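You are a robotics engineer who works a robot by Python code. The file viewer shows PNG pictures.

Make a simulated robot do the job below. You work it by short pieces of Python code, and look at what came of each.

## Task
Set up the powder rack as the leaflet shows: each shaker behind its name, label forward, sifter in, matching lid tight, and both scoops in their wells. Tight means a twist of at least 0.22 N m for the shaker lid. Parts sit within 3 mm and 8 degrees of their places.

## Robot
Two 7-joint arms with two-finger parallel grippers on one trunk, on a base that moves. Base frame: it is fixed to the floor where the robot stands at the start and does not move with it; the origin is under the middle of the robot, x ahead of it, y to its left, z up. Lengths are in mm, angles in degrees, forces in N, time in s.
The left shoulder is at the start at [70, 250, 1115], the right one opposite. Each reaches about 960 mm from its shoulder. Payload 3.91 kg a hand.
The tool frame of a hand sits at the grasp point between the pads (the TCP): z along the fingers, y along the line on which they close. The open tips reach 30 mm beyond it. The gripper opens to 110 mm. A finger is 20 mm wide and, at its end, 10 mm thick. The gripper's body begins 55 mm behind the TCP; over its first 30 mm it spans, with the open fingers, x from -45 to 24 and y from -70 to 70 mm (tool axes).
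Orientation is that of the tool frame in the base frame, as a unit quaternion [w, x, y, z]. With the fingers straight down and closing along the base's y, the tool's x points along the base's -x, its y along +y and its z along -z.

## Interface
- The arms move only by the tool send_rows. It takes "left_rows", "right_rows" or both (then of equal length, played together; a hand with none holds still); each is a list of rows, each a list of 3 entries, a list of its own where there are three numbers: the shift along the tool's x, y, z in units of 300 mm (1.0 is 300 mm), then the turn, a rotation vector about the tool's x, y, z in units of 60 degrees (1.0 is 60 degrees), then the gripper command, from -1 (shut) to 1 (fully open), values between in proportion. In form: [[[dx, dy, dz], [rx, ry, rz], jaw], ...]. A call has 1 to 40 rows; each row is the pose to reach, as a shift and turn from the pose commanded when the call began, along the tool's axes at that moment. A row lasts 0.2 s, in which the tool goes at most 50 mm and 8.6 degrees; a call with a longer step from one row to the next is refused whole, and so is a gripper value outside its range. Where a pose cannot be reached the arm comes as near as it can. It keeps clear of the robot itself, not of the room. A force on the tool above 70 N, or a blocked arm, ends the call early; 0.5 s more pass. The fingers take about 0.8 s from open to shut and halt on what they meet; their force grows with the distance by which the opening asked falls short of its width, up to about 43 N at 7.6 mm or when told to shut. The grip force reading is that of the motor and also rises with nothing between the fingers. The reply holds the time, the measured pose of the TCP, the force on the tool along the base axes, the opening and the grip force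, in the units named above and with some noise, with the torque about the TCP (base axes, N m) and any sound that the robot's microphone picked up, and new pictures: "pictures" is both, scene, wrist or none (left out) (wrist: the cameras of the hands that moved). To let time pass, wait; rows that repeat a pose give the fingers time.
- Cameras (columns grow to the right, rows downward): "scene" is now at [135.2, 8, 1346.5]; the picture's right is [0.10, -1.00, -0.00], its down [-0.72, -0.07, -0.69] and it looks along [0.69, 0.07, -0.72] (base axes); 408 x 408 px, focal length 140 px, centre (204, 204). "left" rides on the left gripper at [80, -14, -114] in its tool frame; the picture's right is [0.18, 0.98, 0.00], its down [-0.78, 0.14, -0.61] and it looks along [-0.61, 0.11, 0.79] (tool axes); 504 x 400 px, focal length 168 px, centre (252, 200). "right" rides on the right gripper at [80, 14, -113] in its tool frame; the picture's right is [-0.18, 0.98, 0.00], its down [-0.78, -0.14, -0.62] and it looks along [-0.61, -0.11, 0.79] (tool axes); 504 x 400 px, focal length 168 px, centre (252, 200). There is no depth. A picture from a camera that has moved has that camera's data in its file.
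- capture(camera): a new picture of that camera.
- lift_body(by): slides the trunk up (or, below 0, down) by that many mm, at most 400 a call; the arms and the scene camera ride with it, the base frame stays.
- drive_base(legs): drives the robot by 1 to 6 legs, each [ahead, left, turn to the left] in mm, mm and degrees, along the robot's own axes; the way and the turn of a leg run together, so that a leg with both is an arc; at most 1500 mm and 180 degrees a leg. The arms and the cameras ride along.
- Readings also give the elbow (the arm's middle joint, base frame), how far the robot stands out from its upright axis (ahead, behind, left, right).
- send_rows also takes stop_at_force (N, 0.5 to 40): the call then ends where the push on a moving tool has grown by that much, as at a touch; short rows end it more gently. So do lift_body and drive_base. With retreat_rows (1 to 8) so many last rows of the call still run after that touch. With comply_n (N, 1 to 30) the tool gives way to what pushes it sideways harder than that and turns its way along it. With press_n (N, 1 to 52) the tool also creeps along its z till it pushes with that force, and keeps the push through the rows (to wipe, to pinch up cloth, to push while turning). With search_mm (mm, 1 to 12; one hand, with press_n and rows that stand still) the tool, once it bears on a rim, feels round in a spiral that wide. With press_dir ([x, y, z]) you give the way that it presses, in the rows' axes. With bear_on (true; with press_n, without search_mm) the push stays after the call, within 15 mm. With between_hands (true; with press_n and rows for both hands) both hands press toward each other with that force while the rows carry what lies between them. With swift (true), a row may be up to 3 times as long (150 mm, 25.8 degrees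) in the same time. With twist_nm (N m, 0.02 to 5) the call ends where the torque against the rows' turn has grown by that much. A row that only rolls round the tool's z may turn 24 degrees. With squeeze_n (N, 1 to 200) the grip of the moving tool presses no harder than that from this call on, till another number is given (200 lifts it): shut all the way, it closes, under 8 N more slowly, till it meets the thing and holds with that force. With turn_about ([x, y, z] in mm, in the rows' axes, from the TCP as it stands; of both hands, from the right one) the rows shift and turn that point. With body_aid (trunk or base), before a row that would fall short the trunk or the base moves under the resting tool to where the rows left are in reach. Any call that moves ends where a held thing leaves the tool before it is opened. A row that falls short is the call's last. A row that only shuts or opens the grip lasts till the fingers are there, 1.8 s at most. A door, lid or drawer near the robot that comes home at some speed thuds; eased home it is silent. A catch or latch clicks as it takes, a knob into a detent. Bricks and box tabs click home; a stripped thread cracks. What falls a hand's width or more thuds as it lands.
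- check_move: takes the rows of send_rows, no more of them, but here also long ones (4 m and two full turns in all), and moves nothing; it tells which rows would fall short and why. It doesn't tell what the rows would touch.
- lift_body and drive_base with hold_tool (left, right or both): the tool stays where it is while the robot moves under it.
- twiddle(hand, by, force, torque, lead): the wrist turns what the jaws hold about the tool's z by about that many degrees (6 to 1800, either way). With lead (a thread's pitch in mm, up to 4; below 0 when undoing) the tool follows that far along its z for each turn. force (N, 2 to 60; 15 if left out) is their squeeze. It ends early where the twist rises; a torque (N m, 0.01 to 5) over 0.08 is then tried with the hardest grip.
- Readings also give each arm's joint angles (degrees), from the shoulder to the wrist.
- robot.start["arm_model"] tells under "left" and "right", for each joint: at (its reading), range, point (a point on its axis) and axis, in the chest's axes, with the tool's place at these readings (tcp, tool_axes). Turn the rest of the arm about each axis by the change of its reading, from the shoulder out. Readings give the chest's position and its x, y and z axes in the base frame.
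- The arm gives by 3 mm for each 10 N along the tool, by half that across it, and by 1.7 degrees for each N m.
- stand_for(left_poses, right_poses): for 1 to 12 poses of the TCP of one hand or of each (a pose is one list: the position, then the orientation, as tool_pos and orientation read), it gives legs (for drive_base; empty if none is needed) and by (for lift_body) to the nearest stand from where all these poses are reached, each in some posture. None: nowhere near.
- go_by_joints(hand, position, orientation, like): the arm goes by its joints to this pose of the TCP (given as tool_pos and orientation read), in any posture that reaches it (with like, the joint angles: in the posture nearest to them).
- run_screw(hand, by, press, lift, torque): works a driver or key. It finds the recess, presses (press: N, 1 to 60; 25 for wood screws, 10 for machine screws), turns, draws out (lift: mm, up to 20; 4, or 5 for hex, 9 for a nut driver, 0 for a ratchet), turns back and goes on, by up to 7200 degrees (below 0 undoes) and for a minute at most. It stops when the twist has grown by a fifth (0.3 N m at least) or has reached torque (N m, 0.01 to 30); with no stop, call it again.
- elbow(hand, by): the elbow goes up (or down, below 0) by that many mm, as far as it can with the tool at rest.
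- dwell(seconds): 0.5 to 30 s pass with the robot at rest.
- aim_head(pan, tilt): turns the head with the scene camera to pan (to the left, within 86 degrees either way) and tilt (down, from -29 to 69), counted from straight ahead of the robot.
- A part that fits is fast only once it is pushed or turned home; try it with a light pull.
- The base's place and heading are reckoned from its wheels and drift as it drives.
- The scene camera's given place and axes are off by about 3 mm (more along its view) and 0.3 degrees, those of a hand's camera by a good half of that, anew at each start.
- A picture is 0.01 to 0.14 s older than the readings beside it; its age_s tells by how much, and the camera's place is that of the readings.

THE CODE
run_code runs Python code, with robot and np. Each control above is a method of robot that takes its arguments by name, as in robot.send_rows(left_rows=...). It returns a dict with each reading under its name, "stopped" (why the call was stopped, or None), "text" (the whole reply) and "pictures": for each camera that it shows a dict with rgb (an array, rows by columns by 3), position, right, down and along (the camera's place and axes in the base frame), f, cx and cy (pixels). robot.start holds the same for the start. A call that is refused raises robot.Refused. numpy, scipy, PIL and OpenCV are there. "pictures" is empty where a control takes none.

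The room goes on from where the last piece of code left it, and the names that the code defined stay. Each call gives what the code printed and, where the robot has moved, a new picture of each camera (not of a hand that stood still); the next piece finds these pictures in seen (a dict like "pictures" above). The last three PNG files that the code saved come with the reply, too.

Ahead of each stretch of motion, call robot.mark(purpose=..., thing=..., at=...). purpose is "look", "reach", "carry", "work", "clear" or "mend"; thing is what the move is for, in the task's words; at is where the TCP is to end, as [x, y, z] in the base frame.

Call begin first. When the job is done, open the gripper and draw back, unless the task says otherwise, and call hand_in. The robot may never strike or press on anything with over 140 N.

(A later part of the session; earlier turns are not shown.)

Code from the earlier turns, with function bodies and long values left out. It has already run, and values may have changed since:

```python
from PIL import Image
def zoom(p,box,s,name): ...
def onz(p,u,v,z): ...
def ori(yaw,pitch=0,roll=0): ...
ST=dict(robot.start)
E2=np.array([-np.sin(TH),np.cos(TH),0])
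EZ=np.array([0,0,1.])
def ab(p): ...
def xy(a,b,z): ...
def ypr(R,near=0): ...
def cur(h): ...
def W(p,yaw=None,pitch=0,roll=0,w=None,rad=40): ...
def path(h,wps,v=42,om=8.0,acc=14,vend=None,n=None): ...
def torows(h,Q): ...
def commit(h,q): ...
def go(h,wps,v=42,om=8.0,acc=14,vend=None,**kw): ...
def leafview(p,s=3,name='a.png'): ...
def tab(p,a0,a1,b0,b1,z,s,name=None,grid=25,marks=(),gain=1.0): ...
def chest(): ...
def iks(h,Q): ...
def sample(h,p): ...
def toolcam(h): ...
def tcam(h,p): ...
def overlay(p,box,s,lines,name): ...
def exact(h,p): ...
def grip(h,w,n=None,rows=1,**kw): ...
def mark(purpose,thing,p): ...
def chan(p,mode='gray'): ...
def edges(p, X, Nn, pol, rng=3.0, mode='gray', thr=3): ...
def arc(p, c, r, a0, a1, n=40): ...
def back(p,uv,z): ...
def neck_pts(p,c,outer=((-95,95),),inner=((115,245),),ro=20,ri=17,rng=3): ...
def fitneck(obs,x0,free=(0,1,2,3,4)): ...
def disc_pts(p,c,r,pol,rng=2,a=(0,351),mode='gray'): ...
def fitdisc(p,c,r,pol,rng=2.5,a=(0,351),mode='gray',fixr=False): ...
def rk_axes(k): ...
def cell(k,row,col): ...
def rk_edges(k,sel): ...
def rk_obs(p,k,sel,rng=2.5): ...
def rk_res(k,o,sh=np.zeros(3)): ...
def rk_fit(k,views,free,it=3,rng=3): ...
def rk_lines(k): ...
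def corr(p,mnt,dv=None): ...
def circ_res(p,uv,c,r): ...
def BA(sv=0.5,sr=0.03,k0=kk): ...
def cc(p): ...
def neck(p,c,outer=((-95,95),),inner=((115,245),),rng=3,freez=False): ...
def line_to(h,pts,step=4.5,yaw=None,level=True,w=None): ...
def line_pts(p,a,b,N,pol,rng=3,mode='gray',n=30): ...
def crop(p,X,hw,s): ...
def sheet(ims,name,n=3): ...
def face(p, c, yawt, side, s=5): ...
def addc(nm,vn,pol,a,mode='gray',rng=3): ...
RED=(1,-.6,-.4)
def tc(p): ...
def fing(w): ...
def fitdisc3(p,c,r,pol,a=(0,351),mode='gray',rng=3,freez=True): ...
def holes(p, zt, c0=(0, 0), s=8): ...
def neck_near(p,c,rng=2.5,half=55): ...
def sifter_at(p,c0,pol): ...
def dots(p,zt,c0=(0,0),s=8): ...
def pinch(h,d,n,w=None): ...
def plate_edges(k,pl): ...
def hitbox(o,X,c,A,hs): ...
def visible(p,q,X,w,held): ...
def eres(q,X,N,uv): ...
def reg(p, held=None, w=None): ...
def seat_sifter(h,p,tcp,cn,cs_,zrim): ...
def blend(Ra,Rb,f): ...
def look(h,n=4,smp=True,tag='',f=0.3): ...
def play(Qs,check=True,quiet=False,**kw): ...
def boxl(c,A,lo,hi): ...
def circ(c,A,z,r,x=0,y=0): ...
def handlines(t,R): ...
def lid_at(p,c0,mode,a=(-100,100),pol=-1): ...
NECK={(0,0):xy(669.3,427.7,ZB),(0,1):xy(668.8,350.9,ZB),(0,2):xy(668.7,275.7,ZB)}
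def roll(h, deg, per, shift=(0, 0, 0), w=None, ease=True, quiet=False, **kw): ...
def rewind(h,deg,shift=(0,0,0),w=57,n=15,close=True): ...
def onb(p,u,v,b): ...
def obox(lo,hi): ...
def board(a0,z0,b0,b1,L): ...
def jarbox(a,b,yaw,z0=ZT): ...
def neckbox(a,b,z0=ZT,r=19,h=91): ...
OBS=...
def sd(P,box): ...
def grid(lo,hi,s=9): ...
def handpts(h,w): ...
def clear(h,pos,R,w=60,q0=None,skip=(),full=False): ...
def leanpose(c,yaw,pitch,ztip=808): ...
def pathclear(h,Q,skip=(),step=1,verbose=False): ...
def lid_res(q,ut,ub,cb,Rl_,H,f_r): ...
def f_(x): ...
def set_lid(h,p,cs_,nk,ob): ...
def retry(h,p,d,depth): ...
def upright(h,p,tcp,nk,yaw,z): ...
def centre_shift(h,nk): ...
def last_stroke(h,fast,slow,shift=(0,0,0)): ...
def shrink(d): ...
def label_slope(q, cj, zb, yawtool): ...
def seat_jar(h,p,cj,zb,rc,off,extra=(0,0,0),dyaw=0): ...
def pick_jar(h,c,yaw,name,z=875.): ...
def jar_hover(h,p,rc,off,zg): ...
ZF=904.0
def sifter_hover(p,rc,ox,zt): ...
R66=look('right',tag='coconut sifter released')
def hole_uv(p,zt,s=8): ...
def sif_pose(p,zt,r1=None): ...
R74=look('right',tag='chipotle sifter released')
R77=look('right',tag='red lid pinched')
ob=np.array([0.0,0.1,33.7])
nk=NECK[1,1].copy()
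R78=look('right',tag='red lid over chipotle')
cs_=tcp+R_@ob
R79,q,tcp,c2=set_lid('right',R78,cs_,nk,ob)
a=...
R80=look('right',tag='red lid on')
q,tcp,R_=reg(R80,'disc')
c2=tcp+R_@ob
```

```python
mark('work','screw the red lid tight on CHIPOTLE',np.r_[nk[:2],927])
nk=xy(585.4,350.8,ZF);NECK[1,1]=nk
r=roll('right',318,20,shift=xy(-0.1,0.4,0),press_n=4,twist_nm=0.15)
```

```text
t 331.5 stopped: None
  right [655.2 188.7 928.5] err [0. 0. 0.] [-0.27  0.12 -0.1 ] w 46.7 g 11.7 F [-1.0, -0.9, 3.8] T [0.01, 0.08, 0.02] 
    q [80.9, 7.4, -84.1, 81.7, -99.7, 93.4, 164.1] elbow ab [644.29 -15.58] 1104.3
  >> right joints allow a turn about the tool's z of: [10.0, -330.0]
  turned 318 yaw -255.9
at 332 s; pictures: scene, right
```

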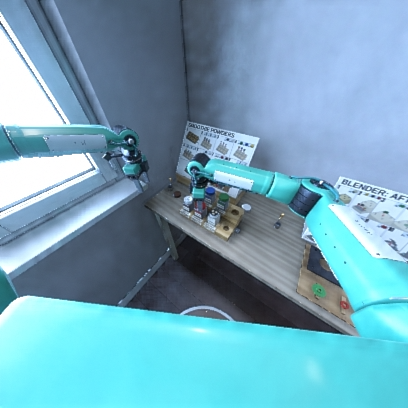

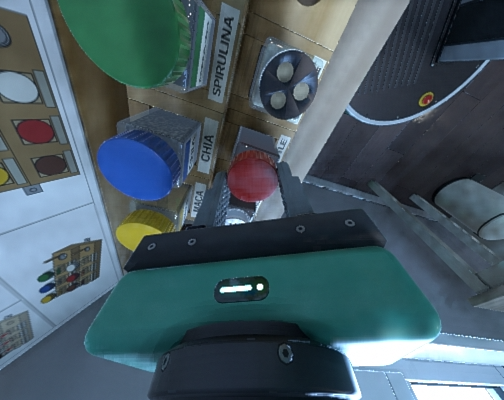

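```python
d,tcp=centre_shift('right',nk)
rewind('right',318,shrink(d)+EZ*1.5)
assert 45<ST['right_width']<48.5
r=roll('right',318,20,press_n=4,twist_nm=0.15)
```

```text
exact right ab [584.8  349.98] 929.9 ypr [-256.21   -0.2     0.09] vs cmd [ 0.26 -2.    1.37] [-0.3   0.01 -0.28]
  reg ab [0.63 0.67] -0.41 [-0.01 -0.02  0.03] 77 0.13
  tcp [585.44 350.61] 929.4 shift [-0.04  0.19]
t 336.2 stopped: None
  right [655.9 189.3 928.5] err [ 0.44  2.48 -2.87] [ 0.   -0.03  0.37] w 46.6 g 12.5 F [-0.3, 0.9, 0.3] T [0.03, -0.01, -0.01] 
    q [87.1, 7.7, -92.5, 81.9, -92.7, 86.6, -153.5] elbow ab [651.91 -14.67] 1143.8
  >> right joints allow a turn about the tool's z of: [330.0, -10.0]
t 340.1 stopped: None
  right [655.1 188.8 926.1] err [0. 0. 0.] [-0.07 -0.12 -0.18] w 46.6 g 12.3 F [-0.9, 0.5, 2.6] T [-0.03, 0.05, 0.07] 
    q [80.6, 7.4, -84.2, 81.8, -100.1, 93.0, 164.3] elbow ab [645.36 -17.26] 1103.0
  >> right joints allow a turn about the tool's z of: [10.0, -330.0]
  turned 318 yaw -255.9
at 340 s; pictures: scene, right
```

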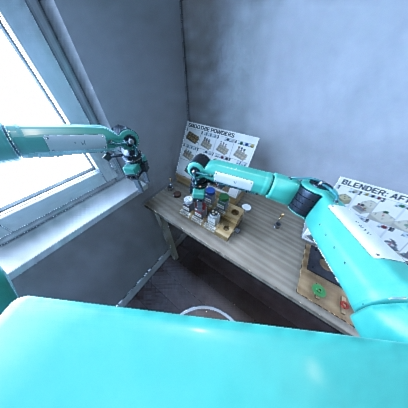

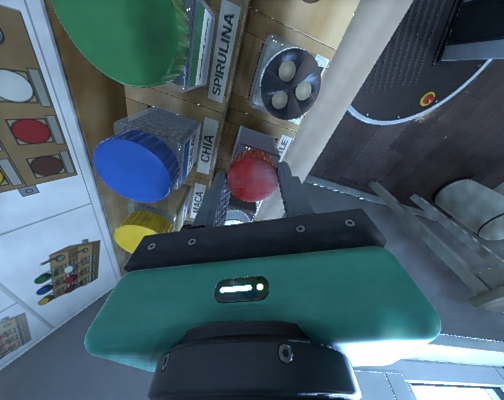

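```python
d,tcp=centre_shift('right',nk)
rewind('right',318,shrink(d)+EZ*2.5,n=22)
assert 44<ST['right_width']<48.5
r=last_stroke('right',55,120)
R81=look('right',tag='red tight');q,tcp,R_=reg(R81,'disc');print(ab(tcp),tcp[2])
```

```text
exact right ab [586.   351.19] 924.7 ypr [-256.32   -0.01   -0.07] vs cmd [ 1.82 -1.25 -1.42] [ 0.01 -0.1  -0.31]
  reg ab [-0.09  0.38] 1.16 [-0.02  0.    0.16] 71 0.15
  tcp [585.7  351.44] 925.8 shift [-0.3  -0.64]
Traceback (most recent call last):
  File "code128", line 2, in <module>
    rewind('right',318,shrink(d)+EZ*2.5,n=22)
    ~~~~~~^^^^^^^^^^^^^^^^^^^^^^^^^^^^^^^^^^^
  File "code61", line 9, in rewind
    r=robot.send_rows(**{h+'_rows':rows},squeeze_n=n);upd(r);JAW[h]=rows[-1][2]
Refused: row 2 steps farther than a row can; nothing moved
at 340 s; pictures: scene
```

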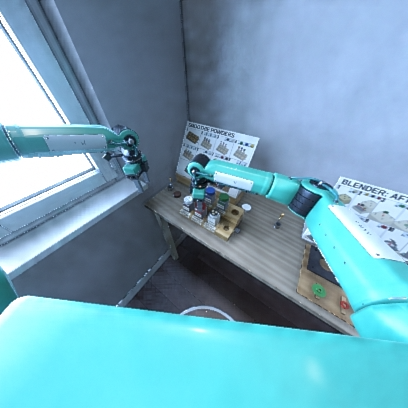

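```python
rewind('right',318,shrink(d)+EZ*1.5,n=22)
assert 44<ST['right_width']<48.5
r=last_stroke('right',55,120)
R81=look('right',tag='red tight');q,tcp,R_=reg(R81,'disc');print(ab(tcp),tcp[2])
```

```text
t 345.1 stopped: None
  right [653.7 188.  925.5] err [-2.93  0.8  -0.68] [-0.2  -0.11  0.37] w 46.5 g 19.2 F [0.1, -0.2, 0.3] T [0.01, -0.03, 0.01] 
    q [87.0, 7.8, -92.8, 82.1, -92.9, 86.3, -153.3] elbow ab [649.88 -15.22] 1142.1
  >> right joints allow a turn about the tool's z of: [330.0, -10.0]
t 348.4 stopped: stopped in row 12 (right hand): the torque grew by the amount asked; the commanded pose is now the measured one
  right [655.  188.1 925.8] err [0. 0. 0.] [-0.11  0.4   0.17] w 46.5 g 19.0 F [-0.9, -0.3, 1.7] T [-0.01, 0.04, -0.02] 
    q [85.7, 7.7, -91.1, 81.7, -93.8, 87.8, -56.6] elbow ab [648.73 -14.39] 1132.2
  >> right joints allow a turn about the tool's z of: [230.0, -110.0]
  >> stopped in row 12 (right hand): the torque grew by the amount asked; the commanded pose is now the measured one
  turned 96.9 yaw -34.8
  exact right ab [583.61 350.28] 925.3 ypr [-34.77  -0.22  -0.44] vs cmd [-0.61 -0.8  -0.51] [-0.24  0.44  0.2 ]
  reg ab [1.22 0.58] 0.05 [ 0.01 -0.03 -0.05] 111 0.07
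[584.86 350.84] 925.372934975192
at 348 s; pictures: scene, right
```

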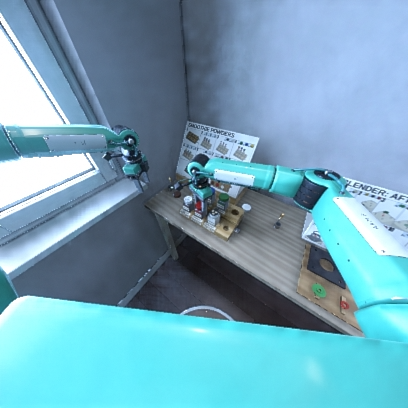

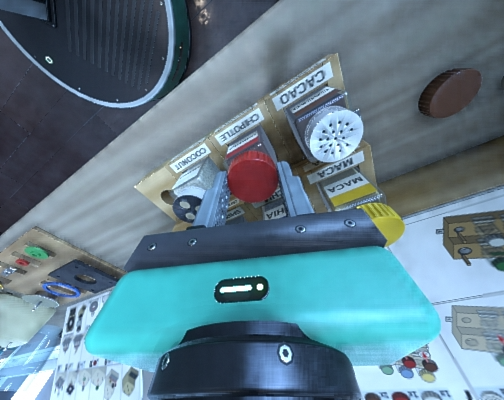

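```python
mark('clear','red lid on CHIPOTLE',R81['tcp'])
grip('right',57)
R82=look('right',tag='red released');q,tcp,R_=reg(R82)
tab(q,540,640,230,480,889,4,'/tmp/a.png',marks=[(585.4,350.8,24),(584.9,274.8,20),(584.1,427,20)])
OBS['jar11']=(np.r_[nk[:2],862],OBS['jar11'][1],np.array([24,24,49.]))
cWh=xy(785.6,182.7,818)
res=[]
for yaw in (-105,-60,-45,-15,0,15,30,45):
  for pitch in (-8,0,4,8,12):
    for rl in (-8,-4,0,4,8):
      R2=ori(yaw,pitch,rl);p_=np.r_[cWh[:2],807]-R2[:,2]*30
      o=clear('right',p_,R2,62,full=True);res.append((o[2][0][0],yaw,pitch,rl,o[2][:2],round(o[1],1),o[0][6].round()))
for tilt in (0,4,6,8,9,12):
    print(tilt);[print('  ',x) for x in sorted([x for x in res if np.hypot(x[2],x[3])<=tilt],key=lambda x:-x[0])[:3]]
```

```text
t 349.0 stopped: None
  right [655.3 188.  925.7] err [0.91 0.7  0.41] [-0.26  0.34  0.1 ] w 56.9 g 0.3 F [0.1, -0.5, 0.5] T [0.01, 0.03, 0.01] 
    q [85.7, 7.7, -91.2, 81.7, -93.8, 87.9, -56.6] elbow ab [648.73 -14.39] 1132.2
  >> right joints allow a turn about the tool's z of: [230.0, -110.0]
  exact right ab [583.94 350.31] 925.1 ypr [-34.74  -0.17  -0.52] vs cmd [ 0.33 -0.06 -0.2 ] [-0.26  0.31  0.17]
  reg ab [1.18 0.65] 0.11 [ 0.   -0.04 -0.05] 111 0.07
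0
   (6.0, -60, 0, 0, [(6.0, 'body', 'leaf1'), (17.0, 'cam', 'jar02')], np.float64(0.0), np.float64(-59.0))
   (1.0, 45, 0, 0, [(1.0, 'motor', 'leaf1'), (20.0, 'body', 'leaf1')], np.float64(0.0), np.float64(-164.0))
   (0.0, 30, 0, 0, [(0.0, 'motor', 'leaf1'), (7.0, 'body', 'leaf1')], np.float64(0.0), np.float64(-149.0))
4
   (7.0, 45, 4, 0, [(7.0, 'motor', 'leaf1'), (20.0, 'body', 'rackb')], np.float64(0.0), np.float64(-162.0))
   (6.0, -60, 0, -4, [(6.0, 'wrist', 'leaf1'), (8.0, 'body', 'leaf1')], np.float64(0.0), np.float64(-61.0))
   (6.0, -60, 0, 0, [(6.0, 'body', 'leaf1'), (17.0, 'cam', 'jar02')], np.float64(0.0), np.float64(-59.0))
6
   (11.0, 30, 4, 4, [(11.0, 'motor', 'leaf1'), (15.0, 'body', 'leaf1')], np.float64(0.0), np.float64(-149.0))
   (10.0, 45, 4, 4, [(10.0, 'motor', 'leaf1'), (25.0, 'body', 'rackb')], np.float64(0.0), np.float64(-166.0))
   (7.0, 45, 4, 0, [(7.0, 'motor', 'leaf1'), (20.0, 'body', 'rackb')], np.float64(0.0), np.float64(-162.0))
8
   (21.0, -60, -8, 0, [(21.0, 'body', 'stand1'), (22.0, 'cam', 'leaf1')], np.float64(0.0), np.float64(-64.0))
   (13.0, 45, 8, 0, [(13.0, 'motor', 'leaf1'), (17.0, 'body', 'rackb')], np.float64(0.0), np.float64(-161.0))
   (11.0, -60, 0, 8, [(11.0, 'body', 'leaf1'), (12.0, 'cam', 'jar02')], np.float64(0.0), np.float64(-54.0))
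9
   (22.0, -60, -8, 4, [(22.0, 'body', 'leaf1'), (22.0, 'fing', 'stand1')], np.float64(0.0), np.float64(-62.0))
   (21.0, -60, -8, 0, [(21.0, 'body', 'stand1'), (22.0, 'cam', 'leaf1')], np.float64(0.0), np.float64(-64.0))
   (16.0, 30, 4, 8, [(16.0, 'motor', 'leaf1'), (17.0, 'body', 'leaf1')], np.float64(0.0), np.float64(-152.0))
12
   (23.0, -60, -8, 8, [(23.0, 'fing', 'stand1'), (26.0, 'body', 'leaf1')], np.float64(0.0), np.float64(-59.0))
   (22.0, -60, -8, 4, [(22.0, 'body', 'leaf1'), (22.0, 'fing', 'stand1')], np.float64(0.0), np.float64(-62.0))
   (21.0, -60, -8, 0, [(21.0, 'body', 'stand1'), (22.0, 'cam', 'leaf1')], np.float64(0.0), np.float64(-64.0))
at 349 s; pictures: scene, right, a.png
```

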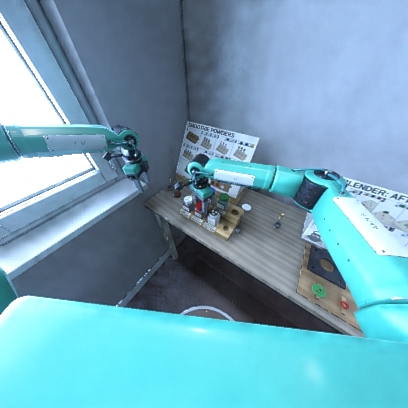

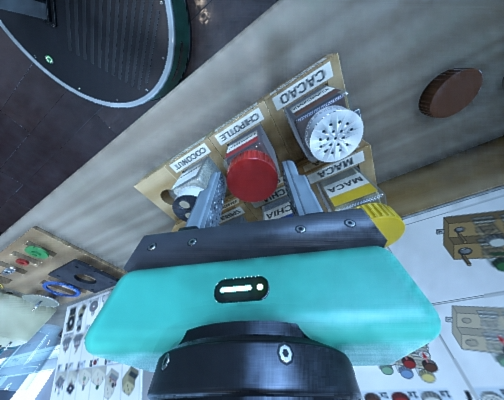

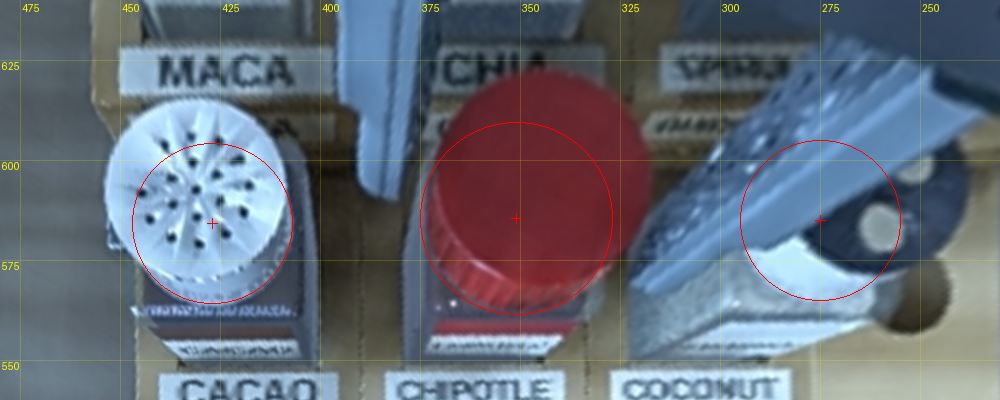

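```python
res=[]
for yaw in (-85,-75,-70,-65,-60,-55,-50,25,30,35,40,45,100-360,-240,-225):
  for pitch in (-10,-8,-6,-4,4,6,8,10,12):
      R2=ori(yaw,pitch);p_=np.r_[cWh[:2],807]-R2[:,2]*30
      q0=np.array(ST['right_joint angles'],float);q0[6]=-119-yaw
      o=clear('right',p_,R2,62,q0=q0,full=True);res.append((o[2][0][0],yaw,pitch,o[2][:3],round(o[1],1),o[0][6].round()))
for tilt in (4,6,8,10,12):
    print(tilt);[print('  ',x) for x in sorted([x for x in res if abs(x[2])<=tilt],key=lambda x:-x[0])[:3]]
```

```text
4
   (19.0, -65, -4, [(19.0, 'body', 'leaf1'), (20.0, 'body', 'stand1'), (20.0, 'cam', 'leaf1')], np.float64(0.0), np.float64(-56.0))
   (16.0, -70, -4, [(16.0, 'cam', 'leaf1'), (21.0, 'body', 'stand1'), (23.0, 'body', 'leaf1')], np.float64(0.0), np.float64(-51.0))
   (14.0, -60, -4, [(14.0, 'body', 'leaf1'), (20.0, 'body', 'stand1'), (22.0, 'fing', 'stand1')], np.float64(0.0), np.float64(-61.0))
6
   (19.0, -65, -6, [(19.0, 'cam', 'leaf1'), (21.0, 'body', 'stand1'), (23.0, 'body', 'leaf1')], np.float64(0.0), np.float64(-57.0))
   (19.0, -65, -4, [(19.0, 'body', 'leaf1'), (20.0, 'body', 'stand1'), (20.0, 'cam', 'leaf1')], np.float64(0.0), np.float64(-56.0))
   (19.0, -60, -6, [(19.0, 'body', 'leaf1'), (20.0, 'body', 'stand1'), (22.0, 'fing', 'stand1')], np.float64(0.0), np.float64(-63.0))
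8
   (21.0, -60, -8, [(21.0, 'body', 'stand1'), (22.0, 'cam', 'leaf1'), (22.0, 'fing', 'stand1')], np.float64(0.0), np.float64(-64.0))
   (20.0, -260, 8, [(20.0, 'motor', 'leaf1'), (27.0, 'body', 'rackb'), (29.0, 'motor', 'stand1')], np.float64(0.0), np.float64(138.0))
   (19.0, -65, -6, [(19.0, 'cam', 'leaf1'), (21.0, 'body', 'stand1'), (23.0, 'body', 'leaf1')], np.float64(0.0), np.float64(-57.0))
10
   (25.0, -260, 10, [(25.0, 'motor', 'leaf1'), (28.0, 'body', 'rackb'), (30.0, 'fing', 'rackb')], np.float64(0.0), np.float64(137.0))
   (21.0, -60, -10, [(21.0, 'cam', 'leaf1'), (22.0, 'fing', 'stand1'), (23.0, 'body', 'stand1')], np.float64(0.0), np.float64(-65.0))
   (21.0, -60, -8, [(21.0, 'body', 'stand1'), (22.0, 'cam', 'leaf1'), (22.0, 'fing', 'stand1')], np.float64(0.0), np.float64(-64.0))
12
   (29.0, -260, 12, [(29.0, 'motor', 'leaf1'), (30.0, 'body', 'rackb'), (30.0, 'fing', 'rackb')], np.float64(0.0), np.float64(136.0))
   (25.0, -260, 10, [(25.0, 'motor', 'leaf1'), (28.0, 'body', 'rackb'), (30.0, 'fing', 'rackb')], np.float64(0.0), np.float64(137.0))
   (21.0, -60, -10, [(21.0, 'cam', 'leaf1'), (22.0, 'fing', 'stand1'), (23.0, 'body', 'stand1')], np.float64(0.0), np.float64(-65.0))
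at 349 s; pictures: none, as the robot has not moved
```

```python
YW,PW=-64,-4.5
RW=ori(YW,PW);gW=np.r_[cWh[:2],806.8]-RW[:,2]*30;hov=gW-RW[:,2]*24
Q=path('right',[W(xy(590,345,1012),-37,0,w=57,rad=40),W(xy(735,200,1020),-55,-2,w=62,rad=70),W(gW-RW[:,2]*120-E2*6,YW,PW,w=62,rad=50),W(hov,YW,PW,w=62)])
pc=pathclear('right',Q,skip=('jar11',),verbose=True);print(len(Q),pc)
```

```text
0 [(10.0, 'fing', 'jar12'), (13.0, 'fing', 'jar10')] 0 -57.0 [649. -14.] 1137.0
1 [(20.0, 'fing', 'jar12'), (23.0, 'fing', 'jar10')] 0 -56.0 [650. -16.] 1147.0
2 [(34.0, 'fing', 'jar01'), (40.0, 'fing', 'jar00')] 0 -56.0 [652. -19.] 1164.0
3 [(38.0, 'fing', 'jar01'), (54.0, 'fing', 'jar02')] 0 -55.0 [660. -40.] 1178.0
4 [(39.0, 'fing', 'jar01'), (42.0, 'fing', 'jar02')] 0 -54.0 [670. -71.] 1178.0
5 [(41.0, 'fing', 'jar02'), (44.0, 'fing', 'jar01')] 0 -54.0 [ 677. -101.] 1177.0
6 [(44.0, 'fing', 'jar02'), (64.0, 'fing', 'jar01')] 0 -54.0 [ 682. -130.] 1177.0
7 [(56.0, 'fing', 'jar02'), (56.0, 'fing', 'leaf1')] 0 -55.0 [ 685. -156.] 1173.0
8 [(34.0, 'fing', 'leaf1'), (48.0, 'body', 'leaf1')] 0 -56.0 [ 685. -177.] 1165.0
9 [(27.0, 'fing', 'leaf1'), (30.0, 'body', 'leaf1')] 0 -56.0 [ 685. -188.] 1151.0
10 [(14.0, 'body', 'leaf1'), (36.0, 'fing', 'leaf1')] 0 -57.0 [ 684. -191.] 1134.0
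11 [(14.0, 'body', 'leaf1'), (30.0, 'fing', 'stand1')] 0 -57.0 [ 683. -187.] 1119.0
12 [(12.0, 'body', 'leaf1'), (27.0, 'fing', 'stand1')] 0 -57.0 [ 681. -183.] 1109.0
13 [(12.0, 'body', 'leaf1'), (26.0, 'fing', 'stand1')] 0 -57.0 [ 680. -180.] 1102.0
14 [(12.0, 'body', 'leaf1'), (25.0, 'fing', 'stand1')] 0 -57.0 [ 680. -179.] 1100.0
15 ([((10.0, 'fing', 'jar12'), 0), ((12.0, 'body', 'leaf1'), 12), ((12.0, 'body', 'leaf1'), 13)], array([ 79.,  32., -89.,  76., -94.,  80., -57.]))
at 349 s; pictures: none, as the robot has not moved
```

```python
res=[]
for yaw in (-74,-71,-68,-65,-62):
  for pitch in (-10,-8,-6,-4):
      R2=ori(yaw,pitch);p_=np.r_[cWh[:2],806.8]-R2[:,2]*30
      m=min((clear('right',p_-R2[:,2]*s-E2*max(0,s-14)*0.25,R2,60)[0],s) for s in (0,7,14,24,40,60,90))
      res.append((m,yaw,pitch))
for x in sorted(res,key=lambda x:-x[0][0][0])[:10]: print(x)
```

```text
(((20.0, 'cam', 'leaf1'), 0), -62, -8)
(((19.0, 'body', 'leaf1'), 24), -65, -6)
(((19.0, 'cam', 'leaf1'), 0), -62, -10)
(((18.0, 'cam', 'leaf1'), 0), -65, -8)
(((17.0, 'body', 'leaf1'), 24), -68, -4)
(((17.0, 'cam', 'leaf1'), 0), -65, -10)
(((16.0, 'cam', 'leaf1'), 0), -68, -6)
(((16.0, 'body', 'leaf1'), 14), -62, -6)
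(((15.0, 'cam', 'leaf1'), 0), -71, -4)
(((15.0, 'cam', 'leaf1'), 0), -68, -10)
at 349 s; pictures: none, as the robot has not moved
```

```python
YW,PW=-64,-7
RW=ori(YW,PW);gW=np.r_[cWh[:2],807]-RW[:,2]*30;hov=gW-RW[:,2]*24-E2*2.5
Q=path('right',[W(xy(590,345,1012),-37,0,w=57,rad=40),W(xy(735,190,1020),-55,-3,w=62,rad=70),W(gW-RW[:,2]*120-E2*22,YW,PW,w=62,rad=50),W(hov,YW,PW,w=62)])
pc=pathclear('right',Q[1:],skip=('jar11',));print(len(Q),pc)
assert pc[0][0][0][0]>=16
mark('reach','white lid',gW)
play({'right':Q})
R83=look('right',tag='over white lid')
c,o1,o2=lid_at(R83,cWh,'gray',a=(-150,20));print(ab(c),c[2])
overlay(cc(R83),(170,110,330,250),6,[circ(c,np.eye(3),0,23.8)],'/tmp/a.png')
```

```text
15 ([((21.0, 'body', 'leaf1'), 12), ((21.0, 'body', 'leaf1'), 13), ((22.0, 'fing', 'jar12'), 0)], array([ 78.,  33., -88.,  76., -92.,  79., -59.]))
t 352.6 stopped: None
  right [810.  -34.1 860.7] err [1.64 1.08 0.1 ] [-0.08 -0.06  0.02] w 61.8 g 0.0 F [0.2, -0.4, -0.1] T [-0.03, -0.02, 0.01] 
    q [77.9, 33.1, -87.1, 77.1, -93.3, 80.2, -58.2] elbow ab [ 678.17 -193.05] 1096.4
  >> right joints allow a turn about the tool's z of: [230.0, -110.0]
  exact right ab [792.19 175.1 ] 861.2 ypr [-64.11  -7.02  -0.04] vs cmd [ 2.16 -0.72  0.65] [ 0.    0.05 -0.1 ]
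in tool [ 4.04 -0.45 44.07] 0.19 free z [ 4.41 -0.25 43.36] 0.18
[785.67 181.89] 818.0
at 353 s; pictures: scene, right, a.png
```

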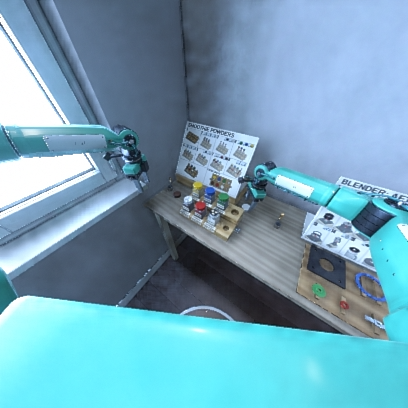

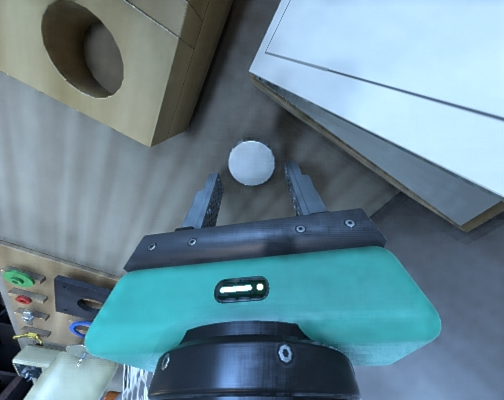

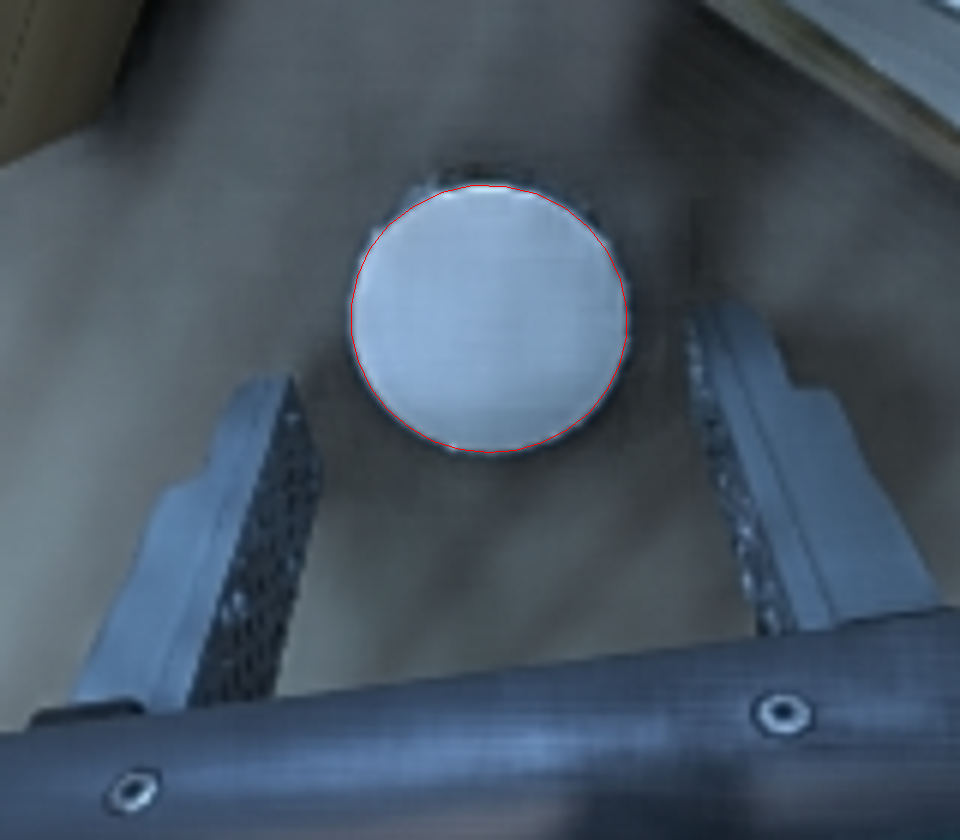

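```python
g=np.r_[c[:2],807]-RW[:,2]*30+RW[:,0]*(-0.7)
play({'right':path('right',[W(g,YW,PW,w=56)],v=14,acc=6)})
R84=look('right',tag='at white lid')
c,o1,o2=lid_at(R84,c,'gray',a=(-150,20));print(ab(c),c[2])
```

```text
t 354.6 stopped: None
  right [805.9 -28.8 836.7] err [-1.98  2.77  0.01] [-0.15  0.25  0.14] w 56.2 g 0.1 F [0.7, -0.5, -0.3] T [0.0, 0.02, 0.0] 
    q [76.8, 32.0, -88.9, 76.1, -93.6, 77.9, -58.1] elbow ab [ 680.13 -185.28] 1082.6
  >> right joints allow a turn about the tool's z of: [230.0, -110.0]
  exact right ab [786.33 181.07] 836.7 ypr [-63.99  -7.04  -0.34] vs cmd [-1.49  2.96  0.02] [-0.11  0.32  0.05]
in tool [-0.1   0.09 18.84] 0.29 free z [-0.03  0.12 18.73] 0.29
[784.86 182.72] 818.0
at 355 s; pictures: scene, right
```

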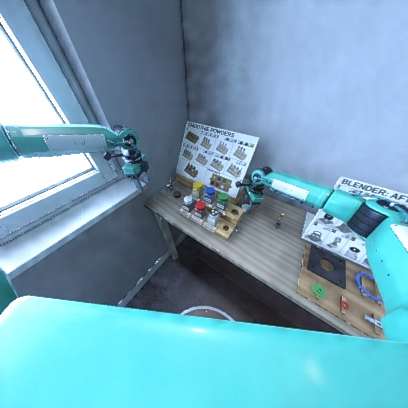

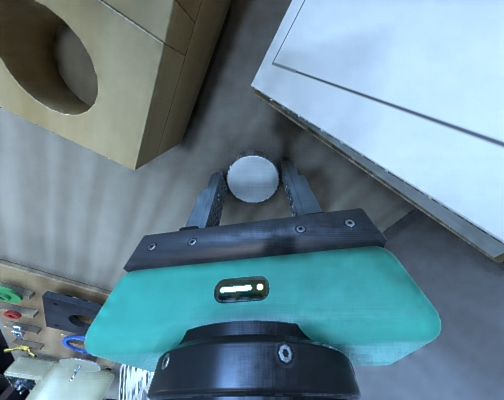

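```python
pinch('right',np.zeros(3),15)
R85=look('right',tag='white lid pinched')
c,o1,o2=lid_at(R85,c,'gray',a=(-125,-5));print(ab(c),c[2])
c3,e=fitdisc3(cc(R85),c,23.8,-1,a=((-120,-10),(60,170)),mode='gray');print(R85['R'].T@(c3-R85['tcp']),e)
ob=R85['R'].T@(c-EZ*16.3-R85['tcp']);print(ob)
overlay(cc(R85),(200,130,310,220),8,[circ(c,np.eye(3),0,23.8),circ(c,np.eye(3),-16.3,24.2)],'/tmp/a.png')
```

```text
t 355.9 stopped: None
  right [806.1 -29.1 836.7] err [-0.3  -0.49 -0.01] [-0.24 -0.03  0.12] w 47.0 g 11.8 F [0.5, 0.3, 0.8] T [-0.01, 0.0, -0.01] 
    q [76.8, 32.1, -88.9, 76.2, -93.7, 77.8, -58.0] elbow ab [ 680.13 -185.28] 1082.6
  >> right joints allow a turn about the tool's z of: [230.0, -110.0]
  exact right ab [787.91 181.19] 836.0 ypr [-63.97  -6.9   -0.16] vs cmd [ 1.56 -0.3  -0.68] [-0.13  0.    0.04]
in tool [ 0.09  0.16 18.17] 0.25 free z [ 0.43  0.33 17.63] 0.25
[786.5  182.97] 818.0
[ 0.03  0.1  18.32] 0.29142794951740314
[-1.87  0.2  34.35]
at 356 s; pictures: scene, right, a.png
```

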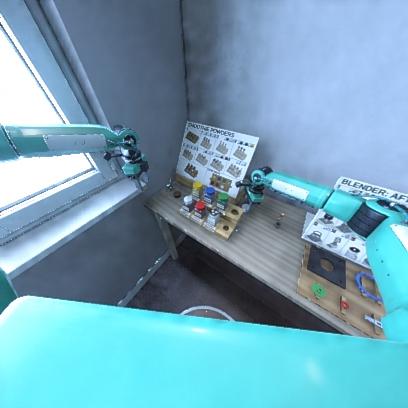

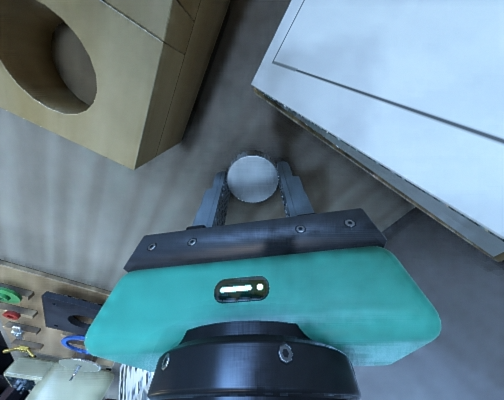

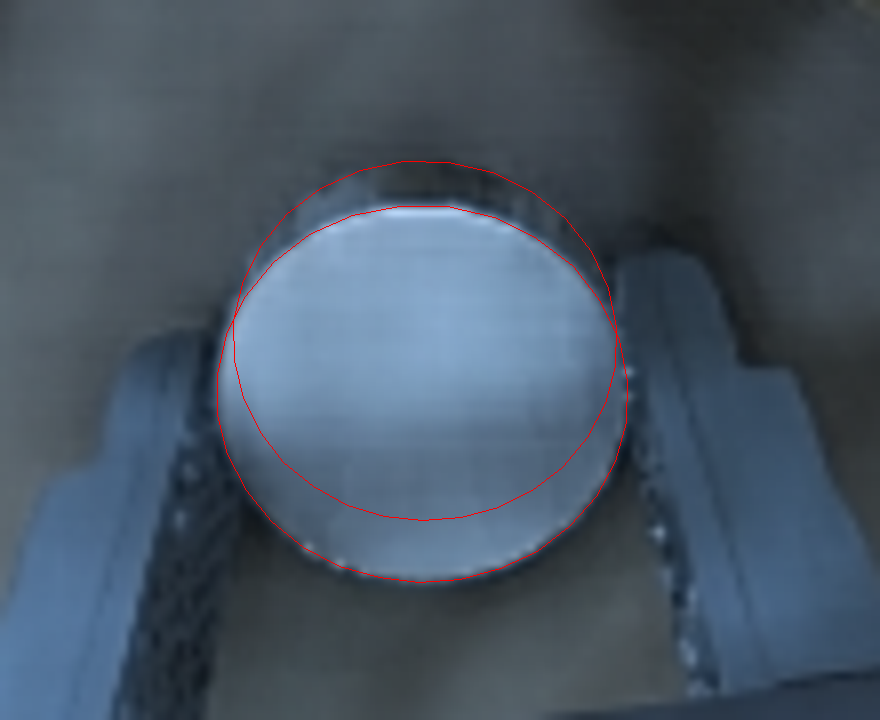

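```python
for P_ in (R66,R74,R78,R79,R80):
    q,_,_=reg(P_,'disc');c_,e=fitdisc3(q,NECK[1,2]+2*EZ,19.9,1,freez=False);print(ab(c_),round(e,2))
for P_ in (R66,R74,R82):
    q,_,_=reg(P_,'disc');c_,e=fitdisc3(q,NECK[1,0]+2*EZ,20.15,-1,a=(-60,130),freez=False);print('cacao',ab(c_),round(e,2))
```

```text
reg ab [0.95 0.14] -0.49 [ 0.01 -0.   -0.05] 117 0.1
[585.   275.14] 0.41
  reg ab [ 1.05 -0.34] -0.01 [-0.02 -0.02 -0.04] 102 0.11
[584.83 275.24] 0.46
  reg ab [ 0.22 -0.05] -0.74 [ 0.02  0.03 -0.01] 120 0.1
[585.12 274.99] 0.2
  reg ab [ 0.5  -0.43] -0.83 [ 0.01  0.01 -0.06] 114 0.1
[585.12 275.04] 0.24
  reg ab [ 0.18 -0.43] -0.23 [ 0.02  0.04 -0.04] 109 0.08
[585.03 275.05] 0.13
  reg ab [0.95 0.14] -0.49 [ 0.01 -0.   -0.05] 117 0.1
cacao [584.09 427.16] 0.23
  reg ab [ 1.05 -0.34] -0.01 [-0.02 -0.02 -0.04] 102 0.11
cacao [583.84 427.08] 0.21
  reg ab [1.2  0.54] 0.09 [ 0.02 -0.04 -0.06] 111 0.09
cacao [584.  426.9] 0.18
at 356 s; pictures: none, as the robot has not moved
```

```python
NECK[1,2]=xy(585.05,275.05,ZF);NECK[1,0]=xy(584.0,427.05,ZF)
ob=np.array([-2.0,0.2,34.6]);nk=NECK[1,2].copy();Y2=62;R2=ori(Y2,PW);hov=nk+EZ*(2+8)-R2@ob;p0=cur('right')[:3]
Q=path('right',[W(p0-RW[:,2]*45-E2*10,YW,PW,rad=25),W(xy(765,140,965),-52,PW,rad=50),W(xy(680,170,1020),-10,PW,rad=70),W(np.r_[hov[:2],1012],Y2-6,PW,rad=50),W(hov,Y2,PW)],vend=0.5)
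pc=pathclear('right',Q,skip=('jar12',),verbose=True);print(len(Q),pc)
```

```text
0 [(22.0, 'cam', 'leaf1'), (23.0, 'body', 'leaf1')] 0 -59.0 [ 679. -182.] 1087.0
1 [(22.0, 'body', 'leaf1'), (32.0, 'cam', 'leaf1')] 0 -59.0 [ 680. -190.] 1096.0
2 [(26.0, 'body', 'leaf1'), (45.0, 'fing', 'stand1')] 0 -60.0 [ 682. -203.] 1111.0
3 [(37.0, 'body', 'leaf1'), (57.0, 'fing', 'leaf1')] 0 -63.0 [ 683. -218.] 1127.0
4 [(61.0, 'body', 'leaf1'), (65.0, 'fing', 'leaf1')] 0 -67.0 [ 683. -226.] 1141.0
5 [(68.0, 'body', 'leaf1'), (73.0, 'fing', 'leaf1')] 0 -72.0 [ 684. -224.] 1148.0
6 [(71.0, 'fing', 'jar02'), (78.0, 'body', 'leaf1')] 0 -78.0 [ 684. -219.] 1153.0
7 [(63.0, 'fing', 'jar02'), (90.0, 'fing', 'leaf1')] 0 -83.0 [ 685. -212.] 1158.0
8 [(61.0, 'fing', 'jar02'), (105.0, 'fing', 'leaf1')] 0 -88.0 [ 686. -205.] 1163.0
9 [(58.0, 'fing', 'jar02'), (112.0, 'fing', 'rackb')] 0 -93.0 [ 686. -195.] 1167.0
10 [(54.0, 'fing', 'jar02'), (116.0, 'fing', 'rackb')] 0 -99.0 [ 686. -183.] 1169.0
11 [(48.0, 'fing', 'jar02'), (108.0, 'fing', 'jar01')] 0 -104.0 [ 686. -169.] 1171.0
12 [(44.0, 'fing', 'jar02'), (97.0, 'fing', 'jar01')] 0 -110.0 [ 685. -153.] 1172.0
13 [(45.0, 'fing', 'jar02'), (90.0, 'fing', 'jar01')] 0 -116.0 [ 684. -138.] 1173.0
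14 [(49.0, 'fing', 'jar02'), (86.0, 'fing', 'jar01')] 0 -122.0 [ 682. -122.] 1174.0
15 [(44.0, 'fing', 'jar02'), (86.0, 'fing', 'jar01')] 0 -128.0 [ 679. -106.] 1175.0
16 [(40.0, 'fing', 'jar02'), (86.0, 'fing', 'jar11')] 0 -135.0 [676. -91.] 1176.0
17 [(39.0, 'fing', 'jar02'), (79.0, 'fing', 'jar01')] 0 -140.0 [672. -77.] 1177.0
18 [(32.0, 'fing', 'jar02'), (68.0, 'fing', 'jar01')] 0 -145.0 [670. -68.] 1172.0
19 [(24.0, 'fing', 'jar02'), (51.0, 'fing', 'jar11')] 0 -149.0 [669. -64.] 1162.0
20 [(23.0, 'fing', 'jar02'), (41.0, 'fing', 'jar11')] 0 -150.0 [668. -63.] 1154.0
21 [(23.0, 'fing', 'jar02'), (38.0, 'fing', 'jar11')] 0 -151.0 [668. -63.] 1149.0
22 [(23.0, 'fing', 'jar02'), (37.0, 'fing', 'jar11')] 0 -152.0 [668. -62.] 1147.0
23 ([((22.0, 'body', 'leaf1'), 1), ((22.0, 'cam', 'leaf1'), 0), ((23.0, 'fing', 'jar02'), 20)], array([  87.,   15.,  -91.,   91.,  -89.,   95., -152.]))
at 356 s; pictures: none, as the robot has not moved
```

```python
mark('carry','white lid onto the COCONUT shaker',hov-EZ*15)
play({'right':Q})
R86=look('right',tag='white lid over coconut');q,tcp,R_=reg(R86,'disc')
cs_=tcp+R_@ob;print('lid',ab(cs_),cs_[2],'neck',ab(nk))
overlay(q,(190,110,320,230),7,[circ(nk,np.eye(3),2,20.0),circ(nk,np.eye(3),-13,20.15),circ(cs_,np.eye(3),0,24),circ(cs_,np.eye(3),16.3,23.8)],'/tmp/a.png')
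```

```text
t 360.7 stopped: None
  right [633.4 116.  948.7] err [-4.13 -0.13  0.11] [0.32 0.02 0.11] w 47.0 g 11.9 F [-1.0, 0.5, 0.1] T [-0.01, -0.02, 0.01] 
    q [85.1, 15.5, -87.8, 92.2, -91.6, 96.8, -150.9] elbow ab [665.24 -67.52] 1135.5
  >> right joints allow a turn about the tool's z of: [320.0, -20.0]
  exact right ab [584.75 275.81] 947.9 ypr [62.18 -6.85  0.03] vs cmd [-1.32 -1.06 -0.65] [ 0.14 -0.04  0.17]
  reg ab [ 0.24 -0.13] 0.1 [ 0.    0.   -0.05] 69 0.12
lid [584.34 273.62] 913.4482987136616 neck [585.05 275.05]
at 361 s; pictures: scene, right, a.png
```

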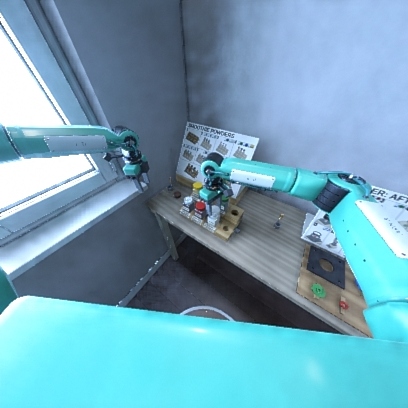

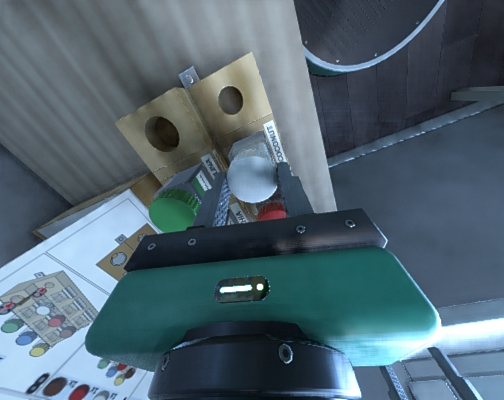

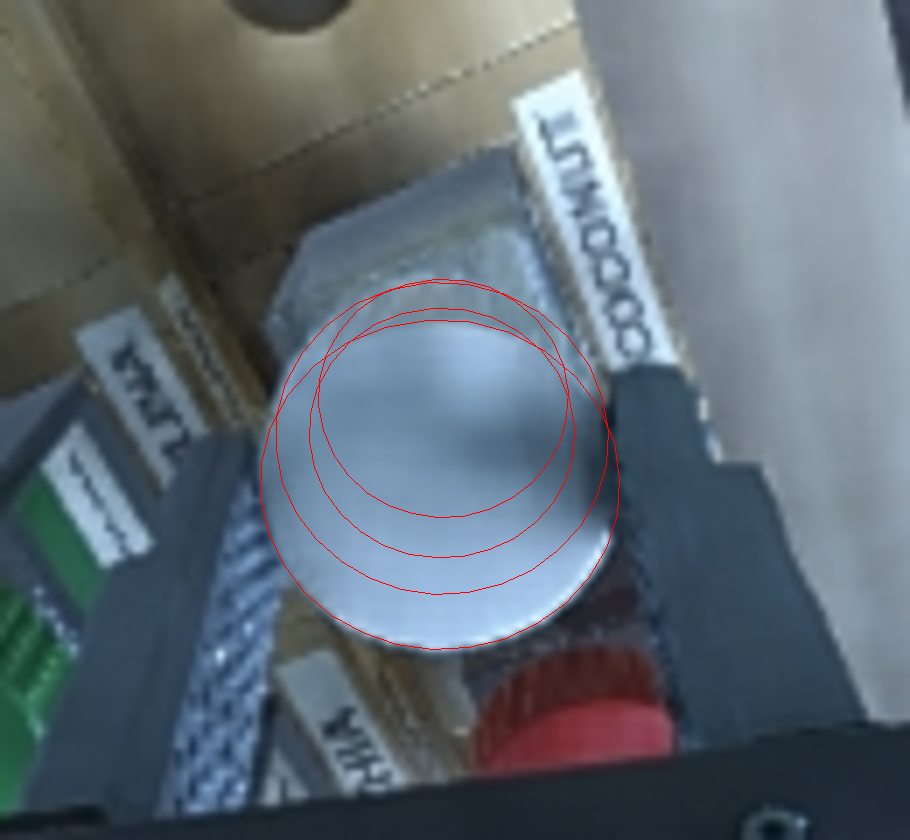

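```python
R87,q,tcp,c2=set_lid('right',R86,cs_,np.r_[(cs_+shrink(nk-cs_)*0.9)[:2],ZF],ob)
zoom(R87,(190,110,320,230),7,'/tmp/a.png')
```

```text
t 362.3 stopped: stopped in row 5 (right hand): the force on the tool changed by as much as was asked; the commanded pose now lies on the row's line, as far along as the tool got
  right [635.7 117.1 942.3] err [0. 0. 0.] [0.28 0.03 0.06] w 47.0 g 12.2 F [0.2, -0.1, -0.3] T [-0.01, 0.02, 0.04] 
    q [84.6, 15.5, -88.2, 92.0, -92.1, 96.3, -151.1] elbow ab [669.08 -66.39] 1131.5
  >> right joints allow a turn about the tool's z of: [320.0, -20.0]
  >> stopped in row 5 (right hand): the force on the tool changed by as much as was asked; the commanded pose now lies on the row's line, as far along as the tool got
  exact right ab [585.18 276.18] 941.5 ypr [62.19 -6.78  0.11] vs cmd [ 1.03 -1.79 -0.79] [0.2  0.   0.13]
  reg ab [ 0.4  -0.54] -0.07 [-0.    0.   -0.05] 68 0.12
lid [584.9  273.62] neck [584.75 274.46] depth -0.85
at 362 s; pictures: scene, right, a.png
```

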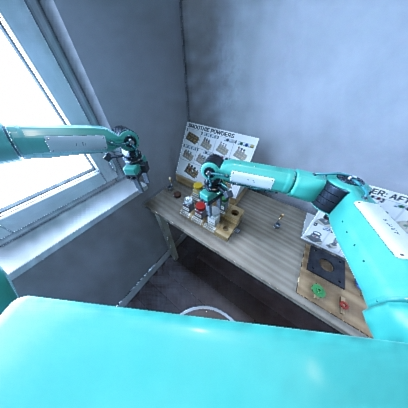

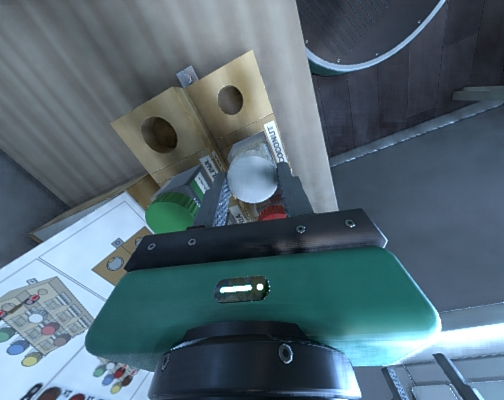

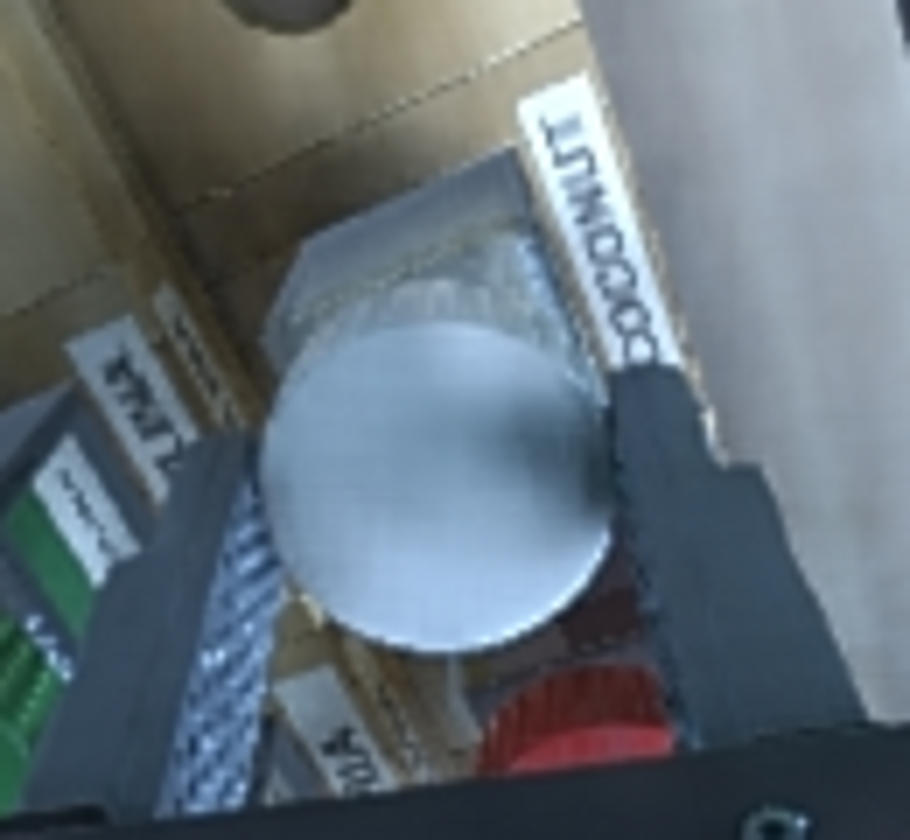

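```python
retry('right',R87,xy(0.0,1.0,0),14)
R88=look('right',tag='white lid on');q,tcp,R_=reg(R88,'disc');c2=tcp+R_@ob;print('lid',ab(c2),'neck',ab(nk),'depth',round(ZF+2-c2[2],2))
zoom(R88,(190,110,320,230),7,'/tmp/a.png')
```

```text
t 364.2 stopped: stopped in row 7 (right hand): the force on the tool changed by as much as was asked; the commanded pose now lies on the row's line, as far along as the tool got
  right [637.  118.  933.3] err [0. 0. 0.] [0.22 0.03 0.02] w 47.0 g 11.8 F [0.3, 0.0, -0.1] T [-0.03, -0.01, 0.02] 
    q [83.9, 15.2, -88.6, 91.6, -92.8, 95.7, -151.3] elbow ab [664.87 -62.65] 1128.5
  >> right joints allow a turn about the tool's z of: [320.0, -20.0]
  >> stopped in row 7 (right hand): the force on the tool changed by as much as was asked; the commanded pose now lies on the row's line, as far along as the tool got
  exact right ab [583.65 277.57] 932.8 ypr [62.15 -6.74  0.11] vs cmd [-1.39 -0.94 -0.54] [ 0.17 -0.01  0.05]
  reg ab [ 1.46 -0.36] -0.14 [-0.01 -0.03 -0.03] 66 0.09
lid [584.51 275.23] neck [585.05 275.05] depth 7.96
at 364 s; pictures: scene, right, a.png
```

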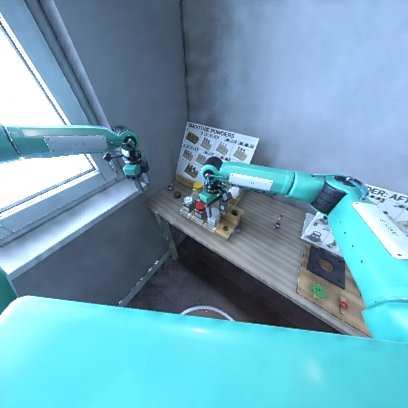

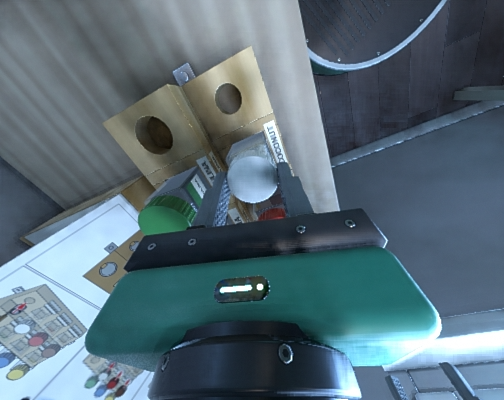

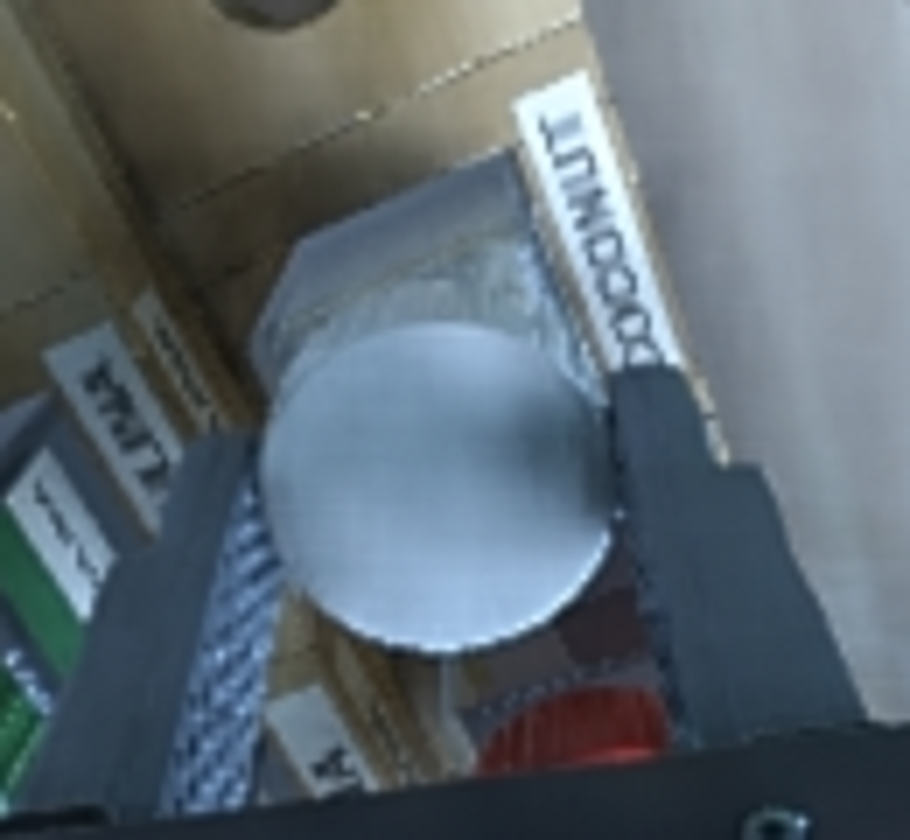

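```python
mark('work','screw the white lid tight on COCONUT',np.r_[nk[:2],927])
nk=xy(584.9,275.1,ZF)
upright('right',R88,tcp,nk,66,933)
d,tcp=centre_shift('right',nk)
assert np.linalg.norm(d)<2.5
r=roll('right',318,20,shift=shrink(d),press_n=4,twist_nm=0.15)
```

```text
t 366.4 stopped: None
  right [634.6 115.9 932.6] err [-0.16  0.79 -0.52] [-0.03 -0.16 -0.18] w 46.8 g 12.1 F [0.4, 0.6, 0.1] T [0.0, -0.02, 0.01] 
    q [83.3, 18.3, -87.9, 96.6, -96.6, 90.7, -153.4] elbow ab [672.98 -84.81] 1120.4
  >> right joints allow a turn about the tool's z of: [330.0, -10.0]
  exact right ab [584.24 275.02] 932.8 ypr [65.95 -0.08 -0.21] vs cmd [ 0.75 -0.67 -0.28] [-0.16 -0.16 -0.05]
  reg ab [ 0.1  -0.26] -0.01 [ 0.01  0.02 -0.03] 72 0.14
  tcp [584.34 274.75] 932.8 shift [0.56 0.35]
t 370.2 stopped: None
  right [635.4 116.6 929.8] err [0. 0. 0.] [-0.46  0.13  0.09] w 47.1 g 12.1 F [0.0, -0.7, 1.9] T [-0.01, 0.09, 0.04] 
    q [68.5, 15.3, -69.9, 96.1, -109.9, 105.7, 160.7] elbow ab [648.48 -79.16] 1031.7
  >> right joints allow a turn about the tool's z of: [10.0, -330.0]
  turned 318 yaw -252.0
at 370 s; pictures: scene, right
```

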